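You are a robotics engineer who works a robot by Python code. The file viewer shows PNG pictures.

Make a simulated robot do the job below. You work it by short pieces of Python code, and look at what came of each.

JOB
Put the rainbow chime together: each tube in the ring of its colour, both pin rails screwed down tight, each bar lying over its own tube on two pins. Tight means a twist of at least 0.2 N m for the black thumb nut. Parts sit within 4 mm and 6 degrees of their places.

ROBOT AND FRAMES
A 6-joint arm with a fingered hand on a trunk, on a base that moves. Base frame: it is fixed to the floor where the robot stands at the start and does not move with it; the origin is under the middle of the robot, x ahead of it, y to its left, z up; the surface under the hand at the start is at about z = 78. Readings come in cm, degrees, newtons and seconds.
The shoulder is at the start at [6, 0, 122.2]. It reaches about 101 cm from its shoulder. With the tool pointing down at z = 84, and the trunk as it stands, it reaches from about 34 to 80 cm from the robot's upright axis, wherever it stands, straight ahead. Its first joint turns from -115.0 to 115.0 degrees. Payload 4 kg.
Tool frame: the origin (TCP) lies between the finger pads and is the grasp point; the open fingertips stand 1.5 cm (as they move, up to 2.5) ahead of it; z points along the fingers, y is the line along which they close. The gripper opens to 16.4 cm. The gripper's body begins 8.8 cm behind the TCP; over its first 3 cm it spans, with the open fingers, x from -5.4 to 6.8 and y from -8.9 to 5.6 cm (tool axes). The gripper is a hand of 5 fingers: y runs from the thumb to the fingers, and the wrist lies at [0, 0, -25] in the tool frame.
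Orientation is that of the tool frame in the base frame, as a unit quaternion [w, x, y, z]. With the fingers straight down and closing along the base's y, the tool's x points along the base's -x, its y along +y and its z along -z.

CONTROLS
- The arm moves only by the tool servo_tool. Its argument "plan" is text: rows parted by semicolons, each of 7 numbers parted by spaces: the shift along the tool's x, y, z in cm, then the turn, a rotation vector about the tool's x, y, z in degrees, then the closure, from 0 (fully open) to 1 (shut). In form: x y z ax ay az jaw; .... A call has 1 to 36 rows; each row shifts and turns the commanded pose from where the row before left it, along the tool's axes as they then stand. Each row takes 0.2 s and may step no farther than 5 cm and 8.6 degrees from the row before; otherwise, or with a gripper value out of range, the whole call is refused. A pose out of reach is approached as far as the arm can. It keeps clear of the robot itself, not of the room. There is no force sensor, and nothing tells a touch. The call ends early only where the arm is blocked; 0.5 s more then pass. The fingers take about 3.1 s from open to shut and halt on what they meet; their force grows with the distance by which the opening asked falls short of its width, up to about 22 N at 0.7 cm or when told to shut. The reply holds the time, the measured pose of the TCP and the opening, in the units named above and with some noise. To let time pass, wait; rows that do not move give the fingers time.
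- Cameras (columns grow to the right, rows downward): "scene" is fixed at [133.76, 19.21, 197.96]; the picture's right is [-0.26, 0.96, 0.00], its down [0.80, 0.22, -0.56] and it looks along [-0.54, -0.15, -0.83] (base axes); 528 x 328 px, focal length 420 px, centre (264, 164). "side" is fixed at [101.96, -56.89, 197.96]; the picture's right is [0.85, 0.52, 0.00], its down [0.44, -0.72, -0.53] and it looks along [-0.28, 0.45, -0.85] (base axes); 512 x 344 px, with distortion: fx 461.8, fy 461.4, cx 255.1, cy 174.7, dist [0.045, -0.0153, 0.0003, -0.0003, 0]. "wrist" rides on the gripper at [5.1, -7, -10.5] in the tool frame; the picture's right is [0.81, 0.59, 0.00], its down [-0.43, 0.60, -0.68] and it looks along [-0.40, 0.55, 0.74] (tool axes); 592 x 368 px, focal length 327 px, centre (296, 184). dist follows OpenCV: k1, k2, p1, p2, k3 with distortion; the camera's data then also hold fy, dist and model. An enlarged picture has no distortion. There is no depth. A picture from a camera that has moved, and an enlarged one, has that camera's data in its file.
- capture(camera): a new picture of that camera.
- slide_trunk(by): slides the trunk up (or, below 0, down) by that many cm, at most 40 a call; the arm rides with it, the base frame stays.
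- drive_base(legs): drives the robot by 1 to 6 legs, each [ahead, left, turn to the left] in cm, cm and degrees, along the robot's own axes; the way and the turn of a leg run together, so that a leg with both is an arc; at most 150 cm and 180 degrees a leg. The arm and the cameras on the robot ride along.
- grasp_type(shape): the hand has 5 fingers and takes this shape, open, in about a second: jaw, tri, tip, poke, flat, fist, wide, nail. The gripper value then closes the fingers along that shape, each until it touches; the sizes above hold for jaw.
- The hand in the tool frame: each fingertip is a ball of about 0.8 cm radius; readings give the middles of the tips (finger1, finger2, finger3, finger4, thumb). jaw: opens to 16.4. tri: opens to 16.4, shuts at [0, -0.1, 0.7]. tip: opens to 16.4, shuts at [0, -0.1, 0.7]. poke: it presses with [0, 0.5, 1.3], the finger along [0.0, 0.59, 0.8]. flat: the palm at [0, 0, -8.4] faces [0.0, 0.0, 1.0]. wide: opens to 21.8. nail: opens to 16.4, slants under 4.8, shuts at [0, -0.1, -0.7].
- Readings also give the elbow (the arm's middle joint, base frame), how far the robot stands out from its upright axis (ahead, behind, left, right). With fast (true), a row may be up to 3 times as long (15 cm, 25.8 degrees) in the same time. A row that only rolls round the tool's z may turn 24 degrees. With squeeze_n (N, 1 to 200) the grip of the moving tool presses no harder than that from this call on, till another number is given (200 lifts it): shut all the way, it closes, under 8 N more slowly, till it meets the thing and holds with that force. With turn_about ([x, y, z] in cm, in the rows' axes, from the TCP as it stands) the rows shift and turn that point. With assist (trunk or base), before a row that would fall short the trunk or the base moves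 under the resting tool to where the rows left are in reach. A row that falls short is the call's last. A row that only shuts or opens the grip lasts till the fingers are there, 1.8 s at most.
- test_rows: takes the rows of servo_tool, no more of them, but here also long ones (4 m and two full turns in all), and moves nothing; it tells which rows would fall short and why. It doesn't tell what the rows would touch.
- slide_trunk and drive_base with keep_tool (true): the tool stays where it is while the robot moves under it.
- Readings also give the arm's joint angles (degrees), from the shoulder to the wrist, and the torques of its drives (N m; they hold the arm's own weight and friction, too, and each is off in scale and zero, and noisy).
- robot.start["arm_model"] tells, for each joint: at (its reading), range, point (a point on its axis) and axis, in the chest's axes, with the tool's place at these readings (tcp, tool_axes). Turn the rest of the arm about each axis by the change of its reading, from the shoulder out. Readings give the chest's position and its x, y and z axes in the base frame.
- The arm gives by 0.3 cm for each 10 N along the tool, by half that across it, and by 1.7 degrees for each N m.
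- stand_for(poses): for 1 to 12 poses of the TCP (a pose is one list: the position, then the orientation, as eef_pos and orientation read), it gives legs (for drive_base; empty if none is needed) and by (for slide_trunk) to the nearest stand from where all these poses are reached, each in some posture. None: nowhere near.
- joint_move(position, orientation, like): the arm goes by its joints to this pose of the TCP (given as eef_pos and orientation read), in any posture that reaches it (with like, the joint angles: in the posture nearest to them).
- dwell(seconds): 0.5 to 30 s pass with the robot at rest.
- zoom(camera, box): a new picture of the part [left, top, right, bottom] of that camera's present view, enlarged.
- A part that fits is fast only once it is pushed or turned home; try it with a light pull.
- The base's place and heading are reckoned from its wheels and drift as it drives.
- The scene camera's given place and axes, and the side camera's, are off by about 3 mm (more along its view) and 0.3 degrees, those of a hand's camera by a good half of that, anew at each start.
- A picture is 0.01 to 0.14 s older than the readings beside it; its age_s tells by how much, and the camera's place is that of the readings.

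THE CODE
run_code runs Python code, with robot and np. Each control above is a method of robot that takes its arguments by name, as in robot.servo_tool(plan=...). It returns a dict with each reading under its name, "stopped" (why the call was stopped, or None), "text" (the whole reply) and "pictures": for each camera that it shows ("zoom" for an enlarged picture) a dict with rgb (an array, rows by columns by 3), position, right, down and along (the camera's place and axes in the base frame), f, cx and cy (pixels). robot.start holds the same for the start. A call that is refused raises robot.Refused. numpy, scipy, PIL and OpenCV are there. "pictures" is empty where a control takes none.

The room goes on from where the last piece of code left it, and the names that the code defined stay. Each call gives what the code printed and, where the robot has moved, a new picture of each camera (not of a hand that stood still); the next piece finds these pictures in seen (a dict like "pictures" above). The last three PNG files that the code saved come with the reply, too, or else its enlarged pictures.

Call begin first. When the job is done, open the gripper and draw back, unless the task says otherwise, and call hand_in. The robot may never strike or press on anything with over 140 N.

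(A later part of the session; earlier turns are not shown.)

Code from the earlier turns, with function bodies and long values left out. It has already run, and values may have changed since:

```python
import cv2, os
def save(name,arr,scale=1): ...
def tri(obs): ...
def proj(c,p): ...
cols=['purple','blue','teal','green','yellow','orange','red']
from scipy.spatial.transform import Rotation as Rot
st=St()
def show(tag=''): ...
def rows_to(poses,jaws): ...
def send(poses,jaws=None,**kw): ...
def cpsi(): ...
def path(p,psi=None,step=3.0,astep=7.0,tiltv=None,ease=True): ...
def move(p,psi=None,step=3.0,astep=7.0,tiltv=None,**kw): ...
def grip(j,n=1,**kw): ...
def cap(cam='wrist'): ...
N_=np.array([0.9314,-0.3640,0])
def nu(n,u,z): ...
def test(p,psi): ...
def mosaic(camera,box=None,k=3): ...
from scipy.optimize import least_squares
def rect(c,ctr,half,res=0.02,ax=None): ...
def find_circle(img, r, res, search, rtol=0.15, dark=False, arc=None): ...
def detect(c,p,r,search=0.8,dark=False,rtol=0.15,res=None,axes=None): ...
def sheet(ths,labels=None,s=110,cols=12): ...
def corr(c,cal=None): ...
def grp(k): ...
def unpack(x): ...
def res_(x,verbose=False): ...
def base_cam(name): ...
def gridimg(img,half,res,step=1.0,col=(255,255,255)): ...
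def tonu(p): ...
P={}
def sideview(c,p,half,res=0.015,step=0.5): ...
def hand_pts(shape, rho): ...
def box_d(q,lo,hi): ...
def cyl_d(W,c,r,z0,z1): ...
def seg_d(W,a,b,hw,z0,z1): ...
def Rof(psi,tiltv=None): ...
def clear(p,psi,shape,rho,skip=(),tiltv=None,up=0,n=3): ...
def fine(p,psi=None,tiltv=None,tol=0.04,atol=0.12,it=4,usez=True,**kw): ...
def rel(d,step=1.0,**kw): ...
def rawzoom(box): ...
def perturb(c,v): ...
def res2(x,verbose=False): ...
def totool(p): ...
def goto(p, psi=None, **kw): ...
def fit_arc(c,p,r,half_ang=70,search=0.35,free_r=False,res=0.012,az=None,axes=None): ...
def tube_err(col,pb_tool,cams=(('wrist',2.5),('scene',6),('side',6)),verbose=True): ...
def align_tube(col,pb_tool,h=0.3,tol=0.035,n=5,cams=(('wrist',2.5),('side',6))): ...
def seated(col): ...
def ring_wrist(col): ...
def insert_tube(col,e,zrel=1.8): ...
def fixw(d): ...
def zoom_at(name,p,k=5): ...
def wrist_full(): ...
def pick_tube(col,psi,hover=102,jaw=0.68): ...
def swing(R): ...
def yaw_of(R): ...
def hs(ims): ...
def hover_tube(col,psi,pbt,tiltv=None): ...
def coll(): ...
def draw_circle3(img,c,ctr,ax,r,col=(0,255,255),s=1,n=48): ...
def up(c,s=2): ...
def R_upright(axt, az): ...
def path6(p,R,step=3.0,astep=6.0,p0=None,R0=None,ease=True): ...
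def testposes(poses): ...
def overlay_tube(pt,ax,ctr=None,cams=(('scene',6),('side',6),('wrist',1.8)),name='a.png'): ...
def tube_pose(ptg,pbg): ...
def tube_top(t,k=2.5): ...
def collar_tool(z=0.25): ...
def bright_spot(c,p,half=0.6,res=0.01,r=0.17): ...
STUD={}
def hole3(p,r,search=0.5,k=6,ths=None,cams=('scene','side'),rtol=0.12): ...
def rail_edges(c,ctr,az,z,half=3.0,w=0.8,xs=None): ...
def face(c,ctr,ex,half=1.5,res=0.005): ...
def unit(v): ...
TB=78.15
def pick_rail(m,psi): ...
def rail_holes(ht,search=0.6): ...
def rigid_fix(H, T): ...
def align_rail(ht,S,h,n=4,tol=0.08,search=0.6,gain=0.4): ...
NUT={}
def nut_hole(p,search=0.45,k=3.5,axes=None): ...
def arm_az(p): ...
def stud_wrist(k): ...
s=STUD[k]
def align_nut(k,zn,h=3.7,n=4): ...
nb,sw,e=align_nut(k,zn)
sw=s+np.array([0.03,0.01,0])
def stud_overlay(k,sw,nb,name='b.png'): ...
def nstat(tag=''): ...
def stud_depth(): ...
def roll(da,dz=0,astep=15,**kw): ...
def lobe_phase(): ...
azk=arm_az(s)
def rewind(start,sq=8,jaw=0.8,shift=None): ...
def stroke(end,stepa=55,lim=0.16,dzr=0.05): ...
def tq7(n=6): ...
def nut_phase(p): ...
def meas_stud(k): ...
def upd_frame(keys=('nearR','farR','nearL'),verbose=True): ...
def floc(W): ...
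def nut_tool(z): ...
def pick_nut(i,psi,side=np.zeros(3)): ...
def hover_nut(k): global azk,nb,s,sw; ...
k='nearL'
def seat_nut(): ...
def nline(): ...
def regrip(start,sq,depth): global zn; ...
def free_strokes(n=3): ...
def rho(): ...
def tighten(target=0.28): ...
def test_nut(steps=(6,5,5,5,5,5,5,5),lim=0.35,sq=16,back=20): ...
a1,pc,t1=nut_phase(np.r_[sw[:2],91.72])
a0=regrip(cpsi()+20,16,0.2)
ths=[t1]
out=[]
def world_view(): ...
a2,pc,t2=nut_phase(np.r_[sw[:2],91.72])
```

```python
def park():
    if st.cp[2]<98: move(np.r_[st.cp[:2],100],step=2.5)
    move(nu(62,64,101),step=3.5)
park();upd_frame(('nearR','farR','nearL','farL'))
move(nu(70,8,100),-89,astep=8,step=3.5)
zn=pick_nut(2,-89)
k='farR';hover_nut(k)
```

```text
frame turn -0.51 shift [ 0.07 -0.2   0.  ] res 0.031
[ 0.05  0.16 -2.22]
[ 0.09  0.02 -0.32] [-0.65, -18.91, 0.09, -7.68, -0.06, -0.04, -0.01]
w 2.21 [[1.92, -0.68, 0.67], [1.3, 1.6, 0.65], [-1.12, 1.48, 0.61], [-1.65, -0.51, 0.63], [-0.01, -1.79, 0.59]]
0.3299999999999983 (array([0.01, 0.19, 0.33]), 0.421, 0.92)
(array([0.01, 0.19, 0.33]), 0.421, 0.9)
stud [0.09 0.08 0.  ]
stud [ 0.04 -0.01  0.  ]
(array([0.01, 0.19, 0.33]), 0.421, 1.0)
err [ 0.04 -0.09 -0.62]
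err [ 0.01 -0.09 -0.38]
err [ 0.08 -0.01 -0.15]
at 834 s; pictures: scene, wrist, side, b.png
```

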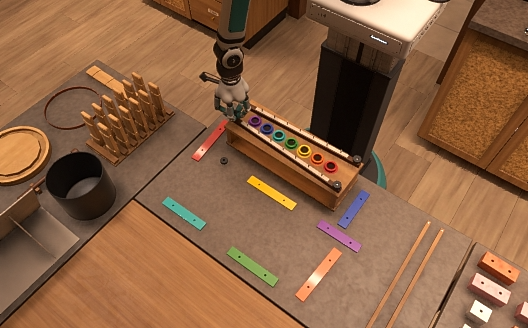

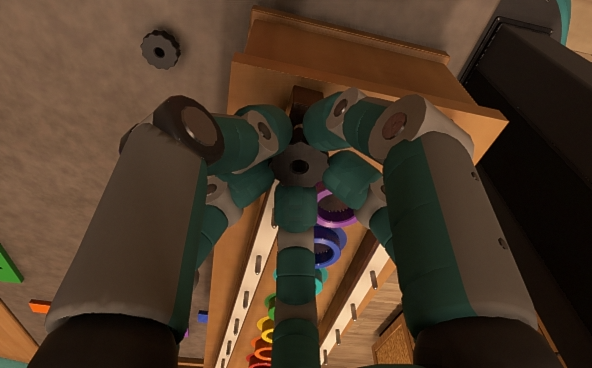

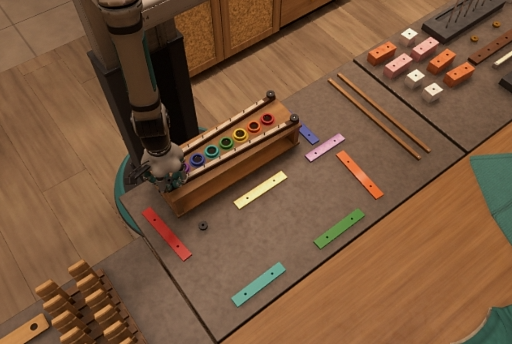

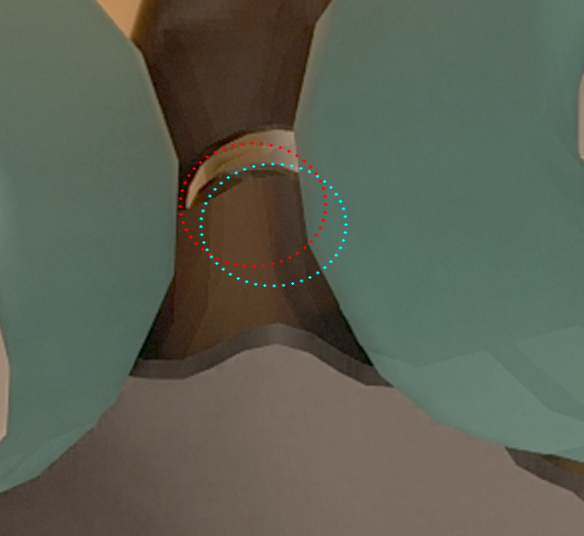

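```python
PIV=np.zeros(3)
def roll(da,dz=0,astep=15,**kw):
    piv=PIV if st.jaw>0.95 else np.zeros(3)
    if np.any(piv): astep=min(astep,8)
    n=max(1,int(np.ceil(abs(da)/astep)));c0=st.cp+st.cR@piv;poses=[]
    for i in range(n):
        R=st.cR@Rot.from_euler('z',-da*(i+1)/n,degrees=True).as_matrix()
        poses.append((c0-R@piv+[0,0,dz*(i+1)/n],R))
    return send(poses,**kw)
def free_strokes(n=3):
    global PIV
    for i in range(n):
        if i>0: regrip(azk+76,6,0.48-0.09*i)
        else: PIV=np.r_[nb[:2],0]
        r_=stroke(azk-256,112 if i<2 else 84,lim=0.17,dzr=0.08);PIV=np.zeros(3)
        if r_: return True
    return False
ok=seat_nut()
if ok: print(free_strokes())
```

```text
cmdz 92.54 nutbottom-tip -0.12 xy [ 0.11 -0.12] psi 26.5/26.9 (array([0.03, 0.17, 0.33]), 0.422, 1.0) [-0.26, -13.91, 0.24, -3.45, 0.01, -0.06, -0.02] 2.18
    (0.49, 0.3)
 cmdz 92.29 nutbottom-tip -0.29 xy [ 0.18 -0.19] psi 26.5/26.9 (array([0.03, 0.22, 0.33]), 0.43, 1.0) [-0.16, -13.75, -0.01, -3.57, -0.1, -0.1, -0.03] 2.09
    (0.45, 0.2)
 cmdz 92.04 nutbottom-tip -0.64 xy [ 0.08 -0.09] psi 26.5/26.9 (array([-0.01,  0.26,  0.33]), 0.428, 1.0) [-0.32, -13.73, 0.07, -3.33, -0.08, -0.1, 0.02] 2.09
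    (0.17, 0.3)
blocked?
at 836 s; pictures: scene, wrist, side, 1369_zoom.png, 1371_zoom.png, 1373_zoom.png
```

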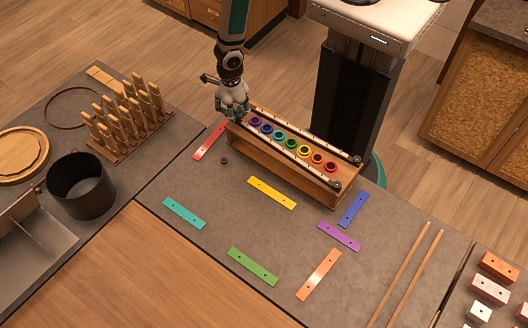

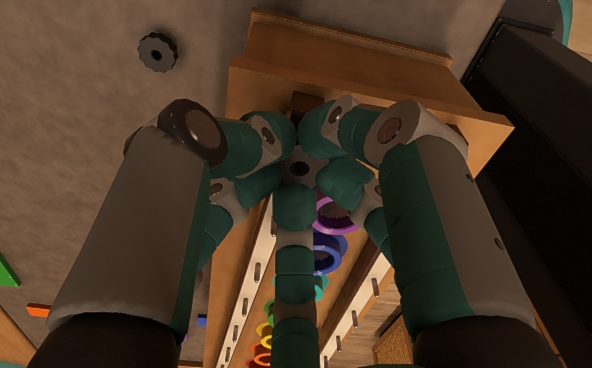

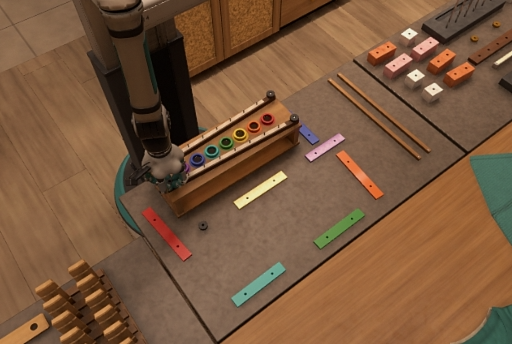

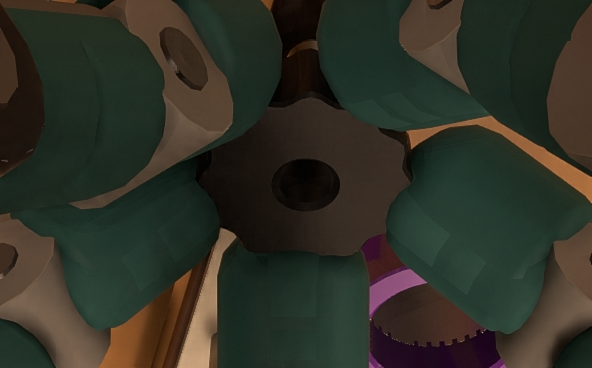

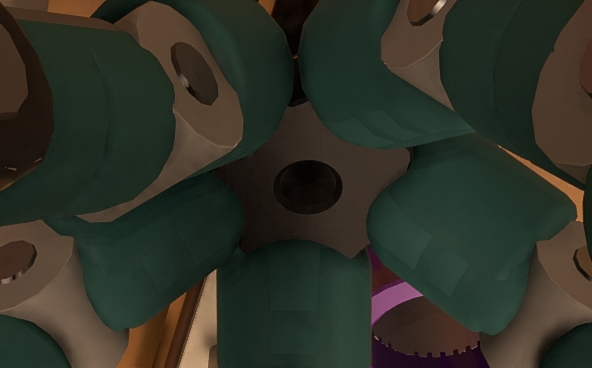

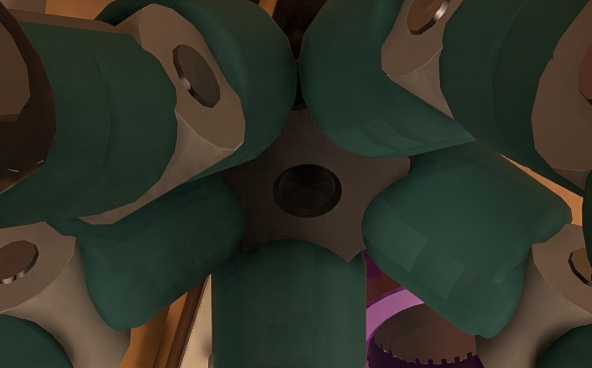

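```python
print(st.r['fingertips'],rho(),st.r['gripper_width'])
ims=[zoom_at(nm,s,12)['rgb'] for nm in('scene','side')]
c=zoom_at('wrist',st.p,3.5)
save('a.png',(255*(hs(ims)/255.)**0.7),1.5);save('b.png',(255*(c['rgb']/255.)**0.5),1.6)
```

```text
[[1.46, -0.51, 0.53], [0.97, 1.28, 0.48], [-1.02, 1.29, 0.53], [-1.28, -0.5, 0.55], [-0.09, -1.53, 0.52]] [1.55 1.61 1.64 1.37 1.53] 2.09
at 836 s; pictures: a.png, b.png
```

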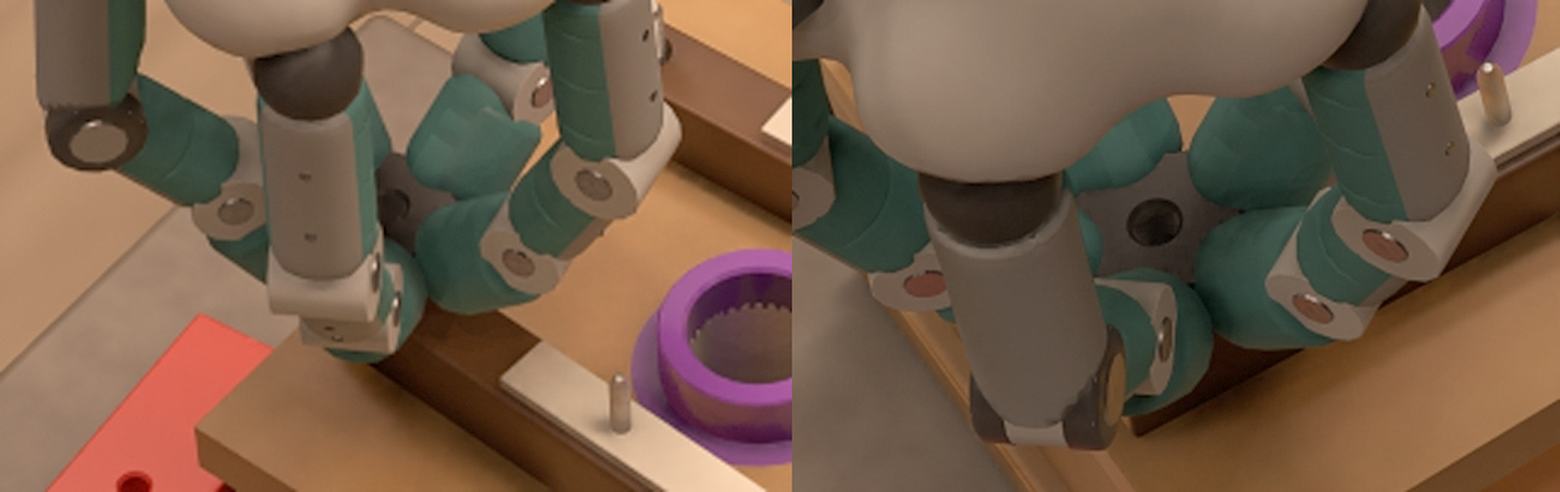

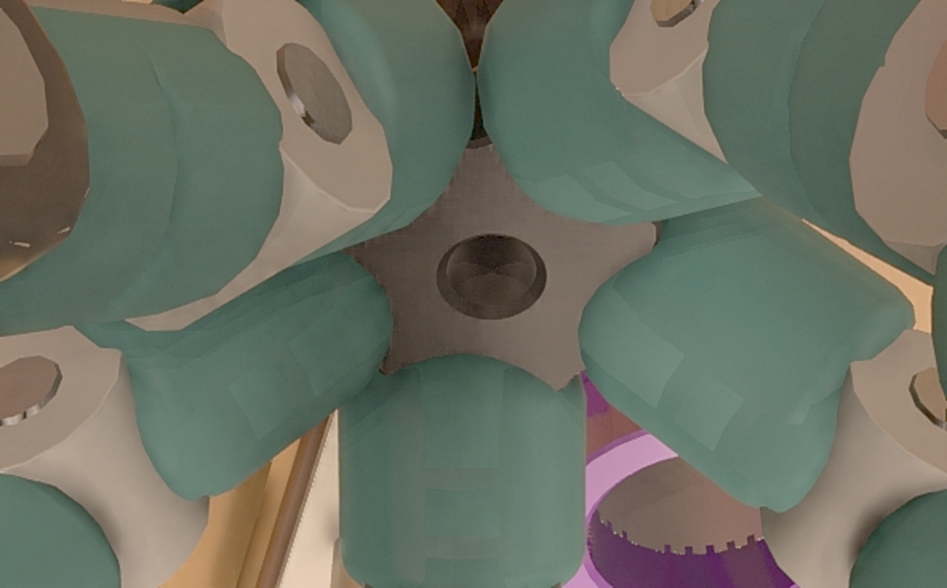

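```python
for i in range(4):
    rel([0,0,-0.15]);nt=nstat();dp=stud_depth();print(dp,rho())
    if dp[1]>4 and dp[0]<0.5: break
save('b.png',st.last[1]['rgb'],1.4)
```

```text
cmdz 91.89 nutbottom-tip -0.65 xy [ 0.01 -0.17] psi 26.5/26.9 (array([-0.01,  0.28,  0.33]), 0.429, 1.0) [0.44, -14.24, 0.02, -4.3, -0.05, -0.24, -0.12] 2.09
(0.12, 0.4) [1.55 1.63 1.51 1.42 1.42]
 cmdz 91.74 nutbottom-tip -0.85 xy [ 0.12 -0.21] psi 26.5/26.9 (array([-0.02,  0.29,  0.33]), 0.432, 1.0) [0.54, -13.63, 0.29, -4.39, -0.16, -0.36, -0.07] 2.09
(-0.11, 0.5) [1.55 1.63 1.51 1.42 1.42]
 cmdz 91.59 nutbottom-tip -1.00 xy [ 0.07 -0.11] psi 26.5/26.9 (array([-0.01,  0.31,  0.33]), 0.429, 1.0) [0.67, -14.3, 0.07, -4.27, -0.23, -0.57, -0.01] 2.09
(0.59, 5.7) [1.55 1.63 1.51 1.42 1.42]
 cmdz 91.44 nutbottom-tip -1.06 xy [ 0.09 -0.13] psi 26.5/26.9 (array([-0.01,  0.32,  0.33]), 0.429, 1.0) [0.45, -14.26, 0.16, -4.71, -0.2, -0.47, -0.05] 2.1
(0.53, 6.9) [1.55 1.63 1.51 1.42 1.42]
at 838 s; pictures: scene, wrist, side, b.png
```

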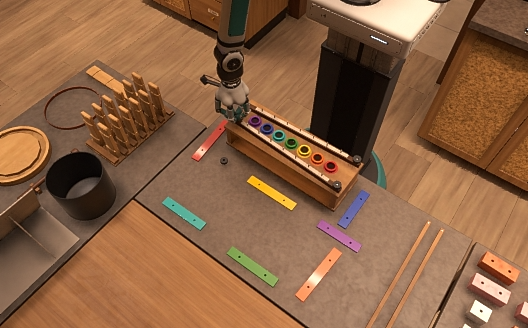

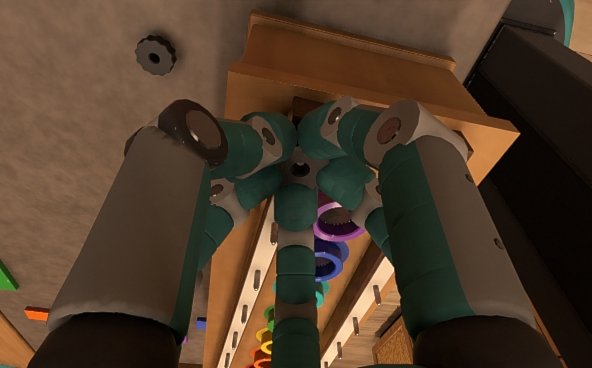

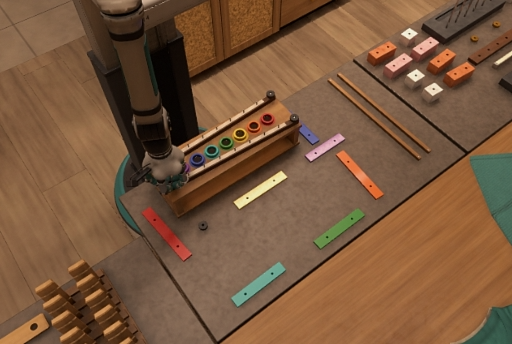

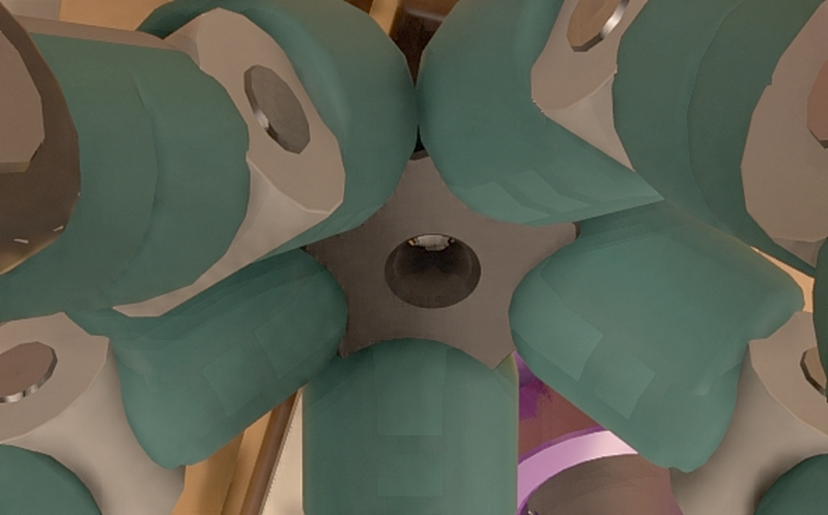

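```python
rel([0,0,-0.12]);nstat();print(stud_depth())
PIV=np.array([0.1,0.15,0]);roll(-120,dz=-0.03,astep=8);PIV=np.zeros(3);d0=nline()
assert d0<0.48
for i in range(3):
    regrip(azk+76,6,0.45-0.09*i)
    if i<2: r_=stroke(azk-256,112,lim=0.17,dzr=0.08)
    else: r_=stroke(azk-160,80,lim=0.17,dzr=0.08)
    if r_: break
```

```text
cmdz 91.32 nutbottom-tip -1.19 xy [ 0.14 -0.12] psi 26.5/26.9 (array([-0.04,  0.34,  0.33]), 0.427, 1.0) [0.42, -14.16, 0.13, -4.63, -0.23, -0.39, 0.0] 2.1
(0.48, 13.2)
psi -93.6/-93.1 z 92.08 [0.01 0.33] depth 0.44 tq [-0.18, -13.23, 0.32, -2.26, -0.07, 0.36, -0.06] w 2.09
regrip offset [0.05 0.09] -0.06 phase 13.5
psi 26.7/26.9 z 92.14 [-0.05  0.02] depth 0.45 tq [-0.09, -13.98, 0.04, -2.9, -0.04, 0.11, -0.05] w 1.99
psi -85.8/-85.1 z 92.17 [-0.05  0.  ] depth 0.41 tq [-0.79, -14.7, 0.13, -5.04, 0.13, -0.61, -0.03] w 2.0
psi -197.5/-197.1 z 92.13 [-0.05  0.03] depth 0.39 tq [0.53, -13.56, 0.33, -2.96, 0.04, 0.35, -0.07] w 1.97
psi -305.6/-305.1 z 92.00 [-0.03  0.02] depth 0.36 tq [-1.13, -14.67, 0.28, -2.66, 0.0, 0.49, 0.01] w 2.0
regrip offset [ 0.01 -0.01] -0.05 phase 12.0
psi 26.5/26.9 z 92.10 [ 0.   -0.05] depth 0.35 tq [0.22, -13.43, 0.09, -3.19, 0.01, 0.1, -0.11] w 2.05
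psi -85.8/-85.1 z 92.09 [-0.   -0.06] depth 0.33 tq [-0.59, -14.42, 0.37, -4.67, 0.24, -0.39, -0.08] w 2.05
psi -197.7/-197.1 z 92.09 [ 0.03 -0.05] depth 0.3 tq [-0.13, -13.71, 0.07, -2.47, -0.06, 0.19, -0.06] w 2.12
psi -306.1/-305.1 z 92.03 [ 0.03 -0.07] depth 0.27 tq [0.0, -13.48, 0.2, -2.61, -0.13, 0.54, -0.01] w 2.13
regrip offset [-0.03 -0.14] 0.13 phase 10.5
psi 26.2/26.9 z 91.80 [-0.06  0.1 ] depth 0.27 tq [-0.16, -14.24, 0.23, -2.89, 0.11, 0.13, -0.11] w 2.09
psi -53.7/-53.1 z 91.85 [-0.03  0.04] depth 0.24 tq [-1.07, -14.85, 0.26, -4.28, 0.22, 0.02, -0.04] w 2.05
psi -133.7/-133.1 z 91.82 [-0.04  0.04] depth 0.23 tq [-0.33, -15.67, 0.15, -6.03, 0.01, -0.59, -0.07] w 2.06
psi -209.8/-209.1 z 91.80 [-0.06  0.02] depth 0.21 tq [0.35, -15.44, -0.01, -4.97, 0.01, -0.31, -0.07] w 2.06
at 886 s; pictures: scene, wrist, side, a.png
```

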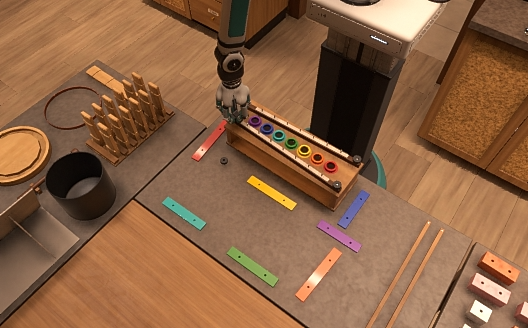

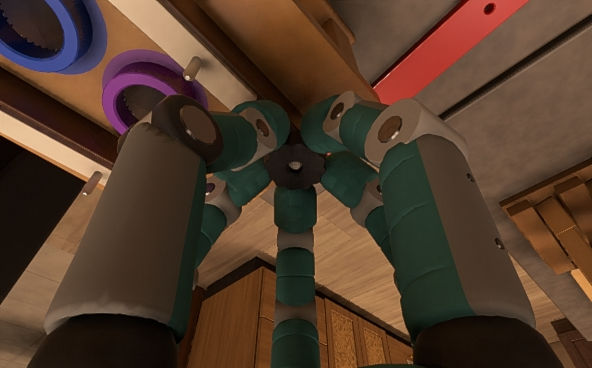

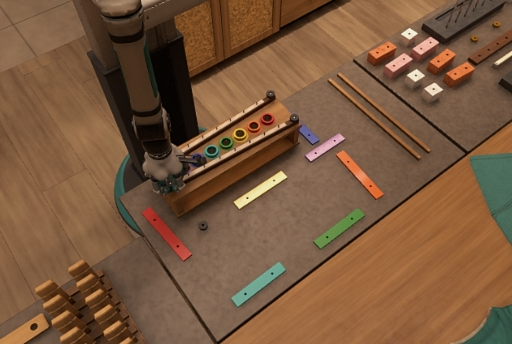

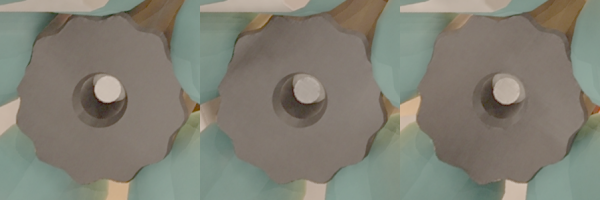

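```python
def tighten(target=0.3):
    regrip(azk+76,15,0.21)
    while cpsi()-(azk-256)>20:
        t7=st.r['joint torques'][6]
        roll(-20 if t7<0.12 else -10,astep=7)
        t7=st.r['joint torques'][6]
        if t7>0.2: t7=(t7+tq7(1)[0])/2
        print('psi %.0f t7 %.2f'%(cpsi(),t7),rho(),st.r['joint torques'][:2])
        if rho().min()<1.3: print('fingers ride up');break
        if t7>=target: break
    grip(0.79)
def test_nut(lim=0.32,sq=16,back=20):
    a0=regrip(min(cpsi()+back,azk+76),sq,0.2);out=[]
    for i in range(9):
        roll(-4,astep=6);t7=st.r['joint torques'][6]
        if t7>0.22: t7=(t7+tq7(1)[0])/2
        out.append(round(t7,2))
        if t7>lim or rho().min()<1.3: break
    print('test torques',out,rho())
    grip(0.79);a1,pc,t1=nut_phase(np.r_[sw[:2],91.72]);tn=(a0-a1+4)%30-4;print('nut turned',tn);return tn,max(out)
def finish_nut():
    tighten()
    for i in range(4):
        tn,mx=test_nut()
        if tn<=4.5 and mx>0.3: print('tight');return True
    return False
finish_nut()
```

```text
regrip offset [-0.05 -0.03] 0.07 phase 16.5
psi 26.0/26.9 z 91.86 [-0.04  0.15] depth 0.2 tq [-0.26, -14.21, 0.31, -2.21, -0.07, 0.5, 0.01] w 2.01
psi 7 t7 -0.01 [1.78 1.89 1.85 1.84 1.7 ] [-0.84, -14.15]
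psi -13 t7 0.02 [1.78 1.89 1.85 1.84 1.7 ] [-1.7, -14.44]
psi -33 t7 -0.01 [1.66 1.89 1.85 1.84 1.61] [-0.94, -14.27]
psi -53 t7 0.04 [1.66 1.89 1.85 1.77 1.7 ] [-0.78, -14.77]
psi -73 t7 0.04 [1.72 1.89 1.76 1.77 1.7 ] [-0.48, -15.14]
psi -93 t7 0.15 [1.72 1.89 1.9  1.77 1.7 ] [-0.95, -15.23]
psi -103 t7 0.04 [1.72 1.89 1.9  1.77 1.7 ] [-0.81, -15.2]
psi -123 t7 0.21 [1.72 1.98 1.9  1.8  1.7 ] [-0.77, -15.72]
psi -133 t7 0.27 [1.72 1.98 1.86 1.8  1.7 ] [-0.29, -15.87]
psi -143 t7 0.27 [1.66 1.98 1.86 1.8  1.7 ] [-0.24, -15.54]
psi -153 t7 0.33 [1.66 1.96 1.86 1.76 1.7 ] [0.67, -14.84]
regrip offset [ 0.02 -0.02] -0.07 phase 27.0
psi -133.9/-133.1 z 91.84 [ 0.03 -0.09] depth 0.18 tq [-0.98, -14.74, 0.09, -4.0, 0.02, 0.0, 0.02] w 2.18
test torques [0.18, 0.12, 0.3, 0.36] [1.93 1.76 1.59 1.76 1.8 ]
nut turned 6.0
regrip offset [0.01 0.02] -0.04 phase 21.0
psi -129.7/-129.1 z 91.87 [ 0.02 -0.06] depth 0.18 tq [-0.76, -14.65, 0.38, -3.88, -0.06, -0.26, -0.02] w 2.16
test torques [0.01, 0.1, 0.21, 0.42] [1.91 1.75 1.64 1.76 1.86]
nut turned 3.0
tight
at 921 s; pictures: scene, wrist, side, 1478_zoom.png, 1481_zoom.png, 1488_zoom.png
```

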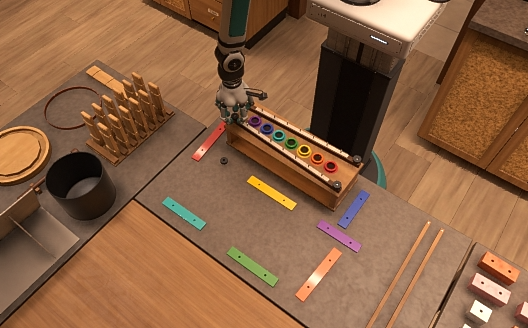

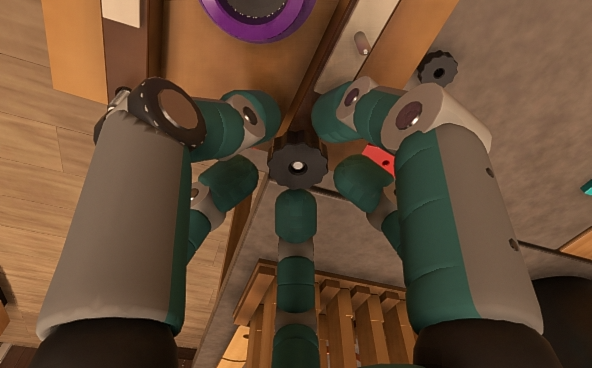

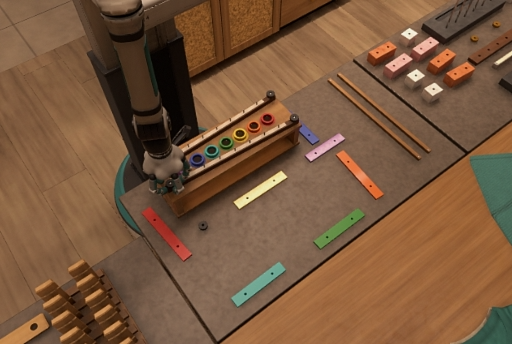

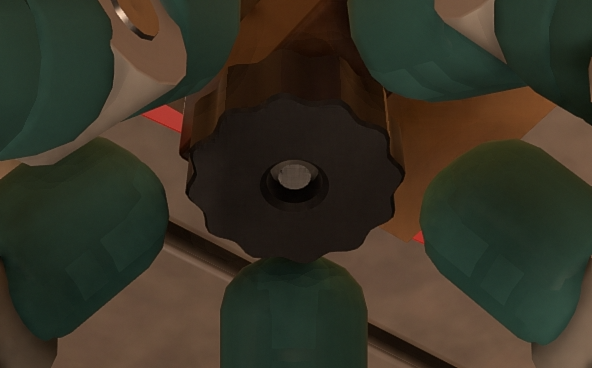

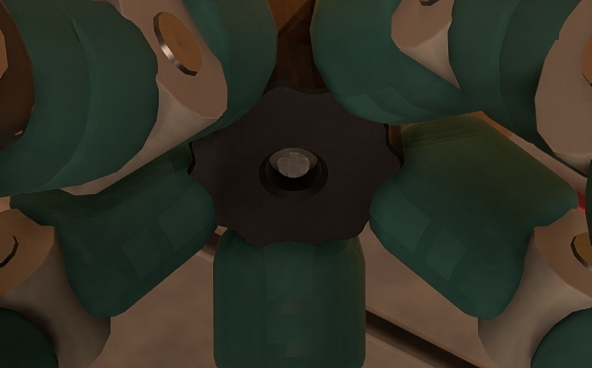

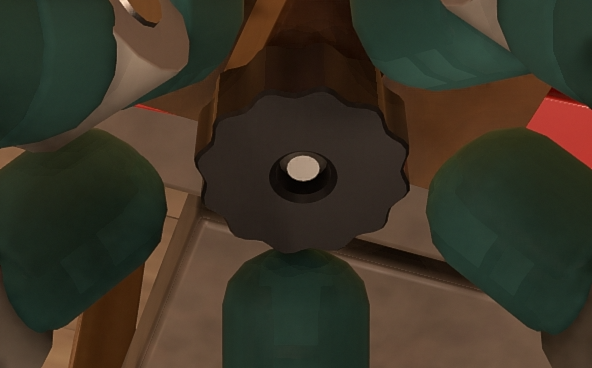

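```python
rel([0,0,3],step=0.8);park();upd_frame(('nearR','farR','nearL','farL'))
print(clear(np.r_[NUT[1][:2],TB+1.65],-149,'jaw',2.45,('nut1',),up=2,n=2),clear(np.r_[NUT[1][:2],TB+3.7]+N_*1.5,-149,'jaw',2.45,('nut1',),up=12,n=2))
move(nu(64,10,100),-149,astep=8,step=3.5)
zn=pick_nut(1,-149,N_*1.5)
k='nearR';hover_nut(k)
```

```text
frame turn -0.51 shift [ 0.08 -0.2   0.  ] res 0.03
[(0.63, 'top', 'f40'), (0.82, 'endR', 'f40')] [(1.77, 'top', 'f40'), (2.32, 'endR', 'f40')]
[-0.01 -0.04 -2.28]
[ 0.03  0.07 -0.28] [-0.03, -17.0, 0.42, -4.2, -0.03, -0.07, -0.11]
w 2.35 [[1.71, -0.56, 0.56], [1.15, 1.37, 0.75], [-1.07, 1.4, 0.75], [-1.87, -0.63, 0.57], [-0.01, -1.91, 0.58]]
0.3100000000000023 (array([-0.04, -0.02,  0.31]), 0.418, 0.99)
(array([-0.05, -0.  ,  0.31]), 0.415, 0.99)
stud [0.06 0.   0.  ]
stud [ 0.07 -0.04  0.  ]
(array([-0.06, -0.01,  0.31]), 0.415, 1.0)
err [ 0.09  0.05 -0.63]
err [ 0.05 -0.12 -0.31]
err [ 0.01 -0.05 -0.15]
at 959 s; pictures: scene, wrist, side, b.png
```

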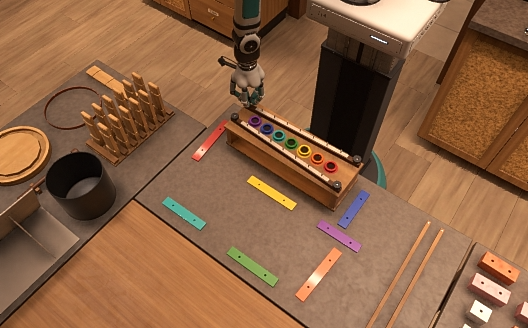

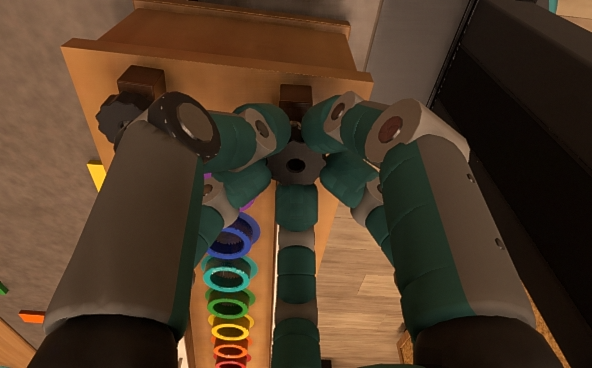

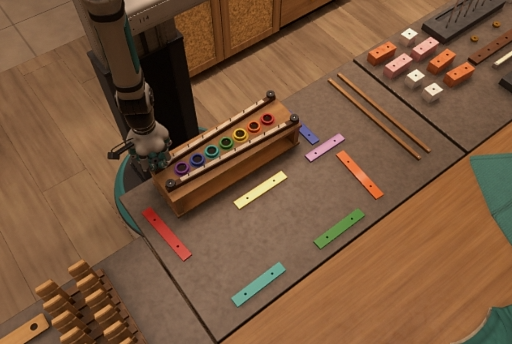

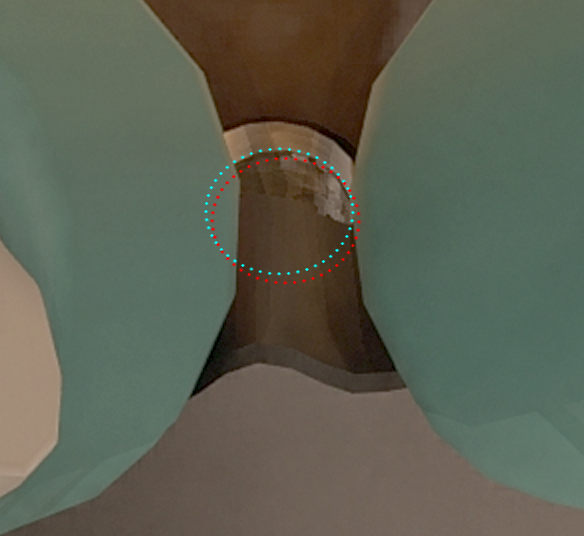

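```python
rel([0.0,-0.03,0])
ok=seat_nut()
if ok and stud_depth()[1]>4:
    print(free_strokes())
    finish_nut()
```

```text
cmdz 92.31 nutbottom-tip 0.05 xy [-0.05 -0.12] psi 20.5/21.3 (array([-0.04,  0.02,  0.31]), 0.415, 1.0) [0.07, -12.34, 0.18, -1.81, 0.05, -0.13, -0.11] 2.29
    (0.49, 0.6)
 cmdz 92.06 nutbottom-tip -0.15 xy [-0.05  0.05] psi 20.5/21.3 (array([-0.05,  0.03,  0.31]), 0.414, 1.0) [-0.39, -12.33, 0.11, -2.44, -0.06, -0.08, -0.04] 2.29
    (0.57, 0.4)
 cmdz 91.81 nutbottom-tip -0.46 xy [-0.09  0.02] psi 20.5/21.3 (array([-0.08,  0.05,  0.31]), 0.417, 1.0) [-0.28, -12.53, 0.13, -2.37, -0.04, 0.08, 0.02] 2.28
    (0.1, 0.4)
 cmdz 91.51 nutbottom-tip -0.60 xy [-0.06 -0.07] psi 20.7/21.3 (array([-0.08,  0.05,  0.31]), 0.416, 1.0) [-0.23, -12.62, 0.04, -1.69, -0.13, -0.08, 0.0] 2.28
    (-0.08, 1.2)
 cmdz 91.31 nutbottom-tip -0.86 xy [0.04 0.04] psi 20.4/21.3 (array([-0.09,  0.06,  0.31]), 0.418, 1.0) [-0.24, -12.92, 0.23, -1.16, -0.11, 0.1, -0.01] 2.28
    (0.6, 5.9)
 cmdz 91.21 nutbottom-tip -0.95 xy [-0.01  0.04] psi 20.6/21.3 (array([-0.1 ,  0.03,  0.31]), 0.418, 1.0) [0.77, -13.31, 0.21, -1.86, 0.05, -0.04, -0.1] 2.28
    (0.48, 11.5)
psi -91.6/-90.7 z 92.27 [-0.05  0.05] depth 0.45 tq [0.23, -12.54, 0.0, -0.36, -0.08, 0.52, 0.02] w 2.26
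psi -203.3/-202.7 z 92.23 [-0.09  0.02] depth 0.42 tq [-0.84, -13.19, 0.22, -3.43, 0.02, -0.33, -0.13] w 2.21
psi -311.7/-310.7 z 92.17 [-0.09  0.05] depth 0.39 tq [0.09, -13.66, 0.24, -3.6, -0.05, -0.62, -0.07] w 2.23
regrip offset [0.04 0.07] -0.07 phase 19.5
psi 20.5/21.3 z 92.10 [-0.04  0.03] depth 0.39 tq [-0.07, -12.8, 0.21, -2.04, 0.0, -0.04, -0.12] w 2.21
psi -91.5/-90.7 z 92.13 [ 0.02 -0.02] depth 0.35 tq [-0.64, -13.59, 0.19, -3.85, -0.02, -0.51, 0.03] w 2.09
psi -203.8/-202.7 z 92.05 [-0.   -0.02] depth 0.33 tq [0.37, -13.37, 0.21, -3.58, 0.01, -0.52, -0.09] w 2.1
psi -311.3/-310.7 z 92.06 [0.   0.03] depth 0.3 tq [-0.05, -13.29, 0.1, -3.62, 0.1, -0.38, -0.15] w 2.1
regrip offset [-0.02  0.01] -0.09 phase 19.5
psi 20.5/21.3 z 91.95 [0.   0.03] depth 0.3 tq [-0.29, -13.04, 0.16, -1.48, -0.1, 0.03, -0.03] w 2.05
psi -63.8/-62.7 z 92.03 [0.04 0.  ] depth 0.28 tq [-1.15, -14.14, 0.1, -4.03, 0.1, -0.54, -0.1] w 1.97
psi -147.7/-146.7 z 92.03 [ 0.04 -0.08] depth 0.25 tq [0.47, -14.21, 0.09, -3.41, 0.07, -0.6, 0.0] w 1.94
psi -231.6/-230.7 z 91.95 [ 0.01 -0.05] depth 0.23 tq [-0.05, -13.44, 0.11, -0.96, 0.09, 0.2, -0.04] w 1.93
psi -311.2/-310.7 z 91.95 [ 0.01 -0.09] depth 0.21 tq [0.19, -14.24, -0.01, -1.4, 0.06, 0.19, -0.09] w 1.89
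False
regrip offset [-0.   -0.07] 0.04 phase 19.5
psi 20.5/21.3 z 91.81 [-0.    0.07] depth 0.21 tq [0.36, -12.74, 0.31, -0.28, 0.05, 0.51, -0.11] w 1.97
psi 1 t7 -0.01 [1.75 1.79 1.86 1.85 1.65] [0.05, -12.5]
psi -19 t7 -0.03 [1.75 1.79 1.86 1.68 1.65] [0.02, -12.59]
psi -39 t7 -0.02 [1.79 1.79 1.86 1.82 1.72] [0.21, -12.01]
psi -59 t7 0.00 [1.79 1.79 1.86 1.79 1.73] [0.12, -12.54]
psi -79 t7 0.03 [1.79 1.93 1.77 1.79 1.73] [0.06, -12.49]
psi -99 t7 0.09 [1.79 1.92 1.85 1.79 1.71] [-0.7, -13.19]
psi -119 t7 0.11 [1.79 1.89 1.76 1.79 1.71] [-0.7, -13.76]
psi -139 t7 0.05 [1.79 1.89 1.76 1.79 1.71] [-0.75, -14.08]
psi -159 t7 0.26 [1.79 1.89 1.76 1.79 1.71] [-0.75, -14.32]
psi -169 t7 0.26 [1.79 1.85 1.84 1.79 1.7 ] [0.44, -14.36]
psi -179 t7 0.34 [1.79 1.85 1.7  1.79 1.7 ] [0.71, -14.87]
regrip offset [0.04 0.02] -0.09 phase 7.5
psi -160.0/-158.7 z 91.82 [0.01 0.05] depth 0.17 tq [-0.03, -13.3, 0.28, -1.81, 0.08, 0.06, -0.08] w 2.3
test torques [0.01, 0.13, 0.27, 0.38] [1.91 1.83 1.74 1.78 1.68]
nut turned 4.5
tight
at 1038 s; pictures: scene, wrist, side, a.png
```

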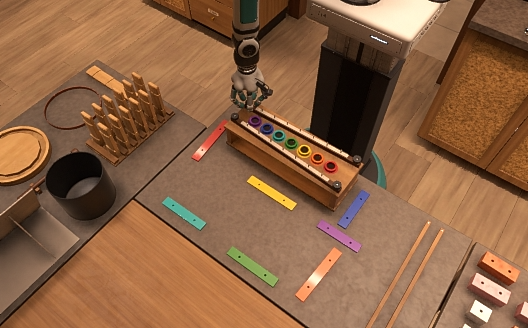

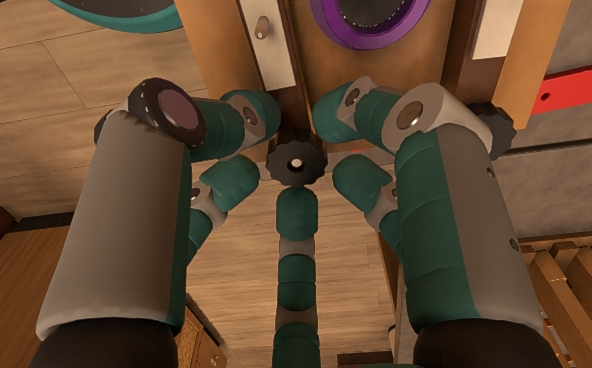

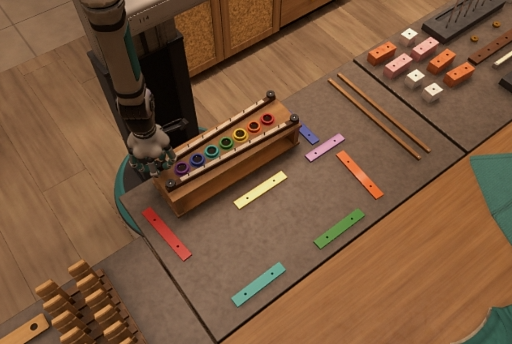

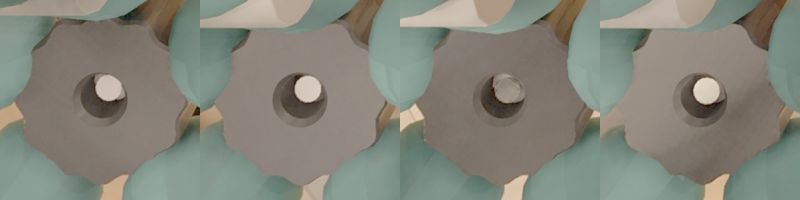

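```python
rel([0,0,3],step=0.8);park();upd_frame(('nearR','farR','nearL','farL'))
def retest(kk):
    global k,s,sw,azk
    k=kk;s=STUD[k];sw=s.copy();azk=arm_az(s)
    if st.cp[2]<96: move(np.r_[st.cp[:2],97],step=2)
    move(np.r_[s[:2]+[0.2,0.1],97],-130,astep=8);goto(np.r_[s[:2],94.2],step=1);zoom_at('wrist',s,4)
    a,pc,th=nut_phase(np.r_[s[:2],91.72]);e=pc-st.p;print(k,e);assert np.linalg.norm(e[:2])<0.4
    rel([e[0]*0.7,e[1]*0.7,91.9-st.p[2]],step=0.5)
    for i in range(3):
        tn,mx=test_nut(back=10)
        if tn<=4.5 and mx>0.3: print('tight');break
    rel([0,0,4],step=0.8)
retest('farL');retest('nearL')
park();upd_frame(('nearR','farR','nearL','farL'))
```

```text
frame turn -0.52 shift [ 0.08 -0.2   0.  ] res 0.03
farL [ 0.03  0.02 -2.3 ]
regrip offset [ 0.01 -0.01] -0.1 phase 19.5
psi -121.1/-120.0 z 91.89 [ 0.02 -0.02] depth 0.18 tq [-0.62, -15.35, 0.23, -4.25, 0.05, 0.08, -0.03] w 2.23
test torques [0.05, 0.2, 0.3, 0.39] [1.93 1.87 1.71 1.67 1.65]
nut turned 1.5
tight
nearL [-0.07  0.05 -2.45]
regrip offset [-0.07  0.11] 0.13 phase 21.0
psi -120.8/-120.0 z 91.79 [-0.07  0.03] depth 0.18 tq [-0.29, -13.04, 0.37, -2.67, 0.05, -0.07, -0.07] w 2.12
test torques [0.08, 0.14, 0.25, 0.32, 0.35] [1.77 1.84 1.71 1.74 1.68]
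nut turned 7.5
regrip offset [0.05 0.03] 0.08 phase 15.0
psi -131.0/-130.0 z 91.84 [-0.04  0.05] depth 0.18 tq [-0.64, -13.95, 0.32, -0.46, 0.06, 0.48, 0.01] w 2.3
test torques [0.05, 0.11, 0.21, 0.43] [1.91 1.83 1.75 1.86 1.81]
nut turned 3.0
tight
frame turn -0.58 shift [ 0.09 -0.2   0.  ] res 0.031
at 1091 s; pictures: scene, wrist, side, 1700_zoom.png, 1701_zoom.png, 1702_zoom.png
```

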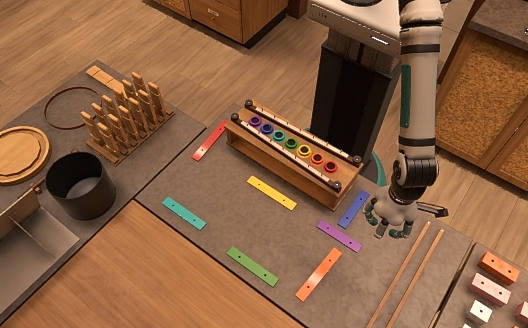

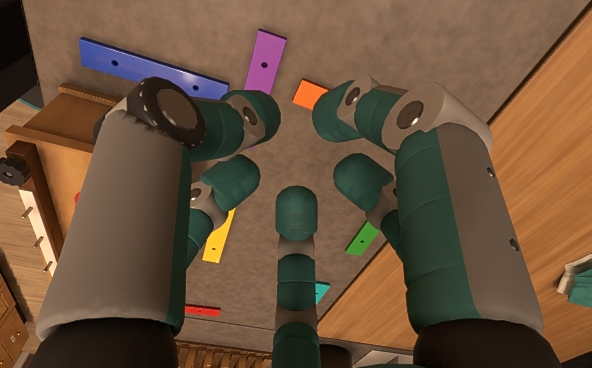

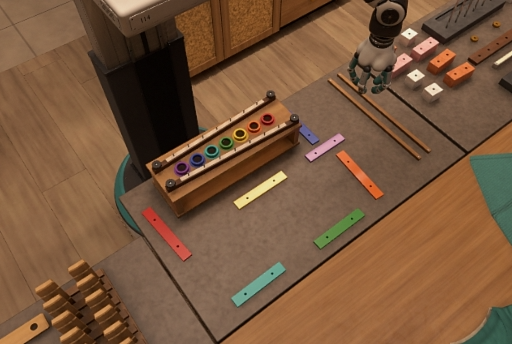

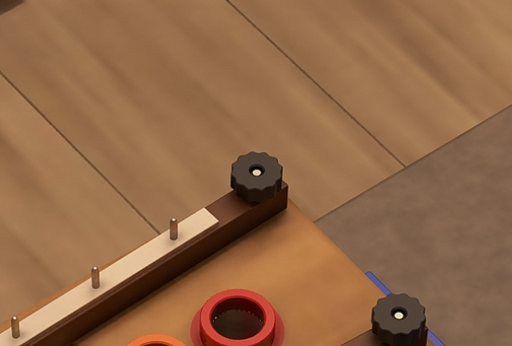

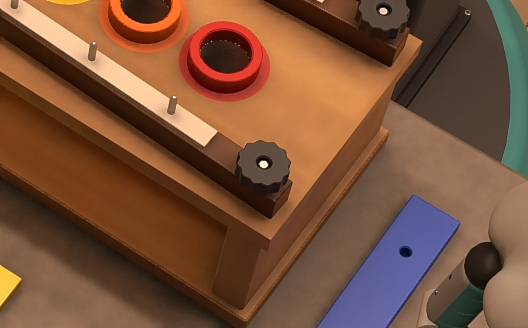

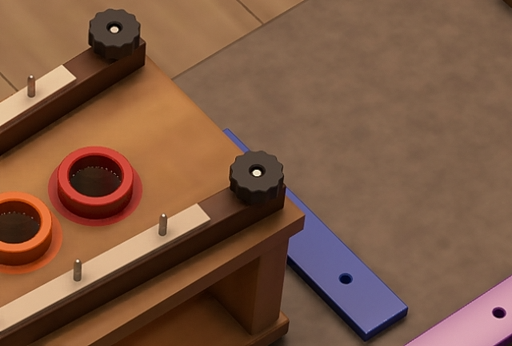

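```python
def pin_spot(c,p,search=0.22,res=0.006):
    half=0.55;img=rect(c,p,half,res);g=img.astype(np.float32).mean(-1)
    D=cv2.GaussianBlur(g,(0,0),0.035/res)-cv2.GaussianBlur(g,(0,0),0.09/res)
    n=g.shape[0];c0=(n-1)/2;Y,X=np.mgrid[:n,:n];D[np.hypot(X-c0,Y-c0)*res>search]=-1e9
    y,x=np.unravel_index(D.argmax(),D.shape)
    t=img.copy();cv2.circle(t,(int(x),int(y)),int(0.09/res),(0,255,255),1,cv2.LINE_AA)
    pw=np.asarray(p)+np.array([(x-c0)*res,-(y-c0)*res,0]);return dict(p=pw,uv=proj(c,pw),th=t,v=float(D.max()))
def meas_pins():
    Sm=corr(mosaic('scene',[218,95,365,200],6));Dm=corr(mosaic('side',[150,88,305,195],6))
    PIN={};ths=[]
    for side in('near','far'):
        a,b=STUD[side+'R'],STUD[side+'L'];e=unit(b-a);m=(a+b)/2;qs=[];pre=[]
        for i in range(7):
            p=m+e*(i-3)*5.0;p[2]=91.93;ds=[pin_spot(c,p) for c in(Sm,Dm)];ths+=[d['th'] for d in ds]
            q,er=tri([(Sm,ds[0]['uv']),(Dm,ds[1]['uv'])]);qs.append(q);pre.append(p);print(side,i,q-p,round(er,3))
        qs=np.array(qs);pre=np.array(pre);D=qs-pre;x=np.arange(7)-3
        for i in range(7):
            fit=np.array([least_squares(lambda v:v[0]+v[1]*x-D[:,j],[0,0],loss='cauchy',f_scale=0.02).x for j in range(3)])
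            PIN[side,cols[i]]=pre[i]+fit[:,0]+fit[:,1]*x[i]
    save('a.png',sheet(ths,None,110,14));save('b.png',Sm['rgb'])
    return PIN
PIN=meas_pins()
for c in cols: print(c,round(np.linalg.norm(PIN['near',c]-PIN['far',c]),3),round(np.linalg.norm(P['b_%s0'%c]-P['b_%s1'%c]),3),PIN['near',c],PIN['far',c])
```

```text
near 0 [ 0.02 -0.01  0.01] 0.014
near 1 [ 0.04 -0.01  0.02] 0.016
near 2 [ 0.03 -0.    0.01] 0.016
near 3 [ 0.04 -0.    0.02] 0.021
near 4 [ 0.05 -0.    0.01] 0.002
near 5 [ 0.05 -0.    0.03] 0.006
near 6 [ 0.05 -0.01  0.03] 0.006
far 0 [-0.06 -0.02  0.03] 0.01
far 1 [-0.06 -0.01  0.04] 0.011
far 2 [-0.06 -0.01  0.05] 0.004
far 3 [-0.07 -0.    0.05] 0.004
far 4 [-0.07 -0.    0.06] 0.008
far 5 [-0.08 -0.    0.04] 0.009
far 6 [-0.09  0.01  0.03] 0.004
purple 7.94 7.992 [43.74 -5.98 91.94] [51.07 -9.03 91.97]
blue 8.429 8.471 [45.42 -1.26 91.94] [53.2  -4.5  91.97]
teal 8.919 8.997 [47.09  3.45 91.95] [55.32  0.03 91.97]
green 9.408 9.495 [48.76  8.17 91.95] [57.45  4.56 91.97]
yellow 9.897 9.99 [50.43 12.88 91.95] [59.57  9.08 91.97]
orange 10.387 10.513 [52.11 17.6  91.96] [61.7  13.61 91.97]
red 10.876 11.033 [53.78 22.31 91.96] [63.82 18.14 91.97]
at 1091 s; pictures: a.png, b.png
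```

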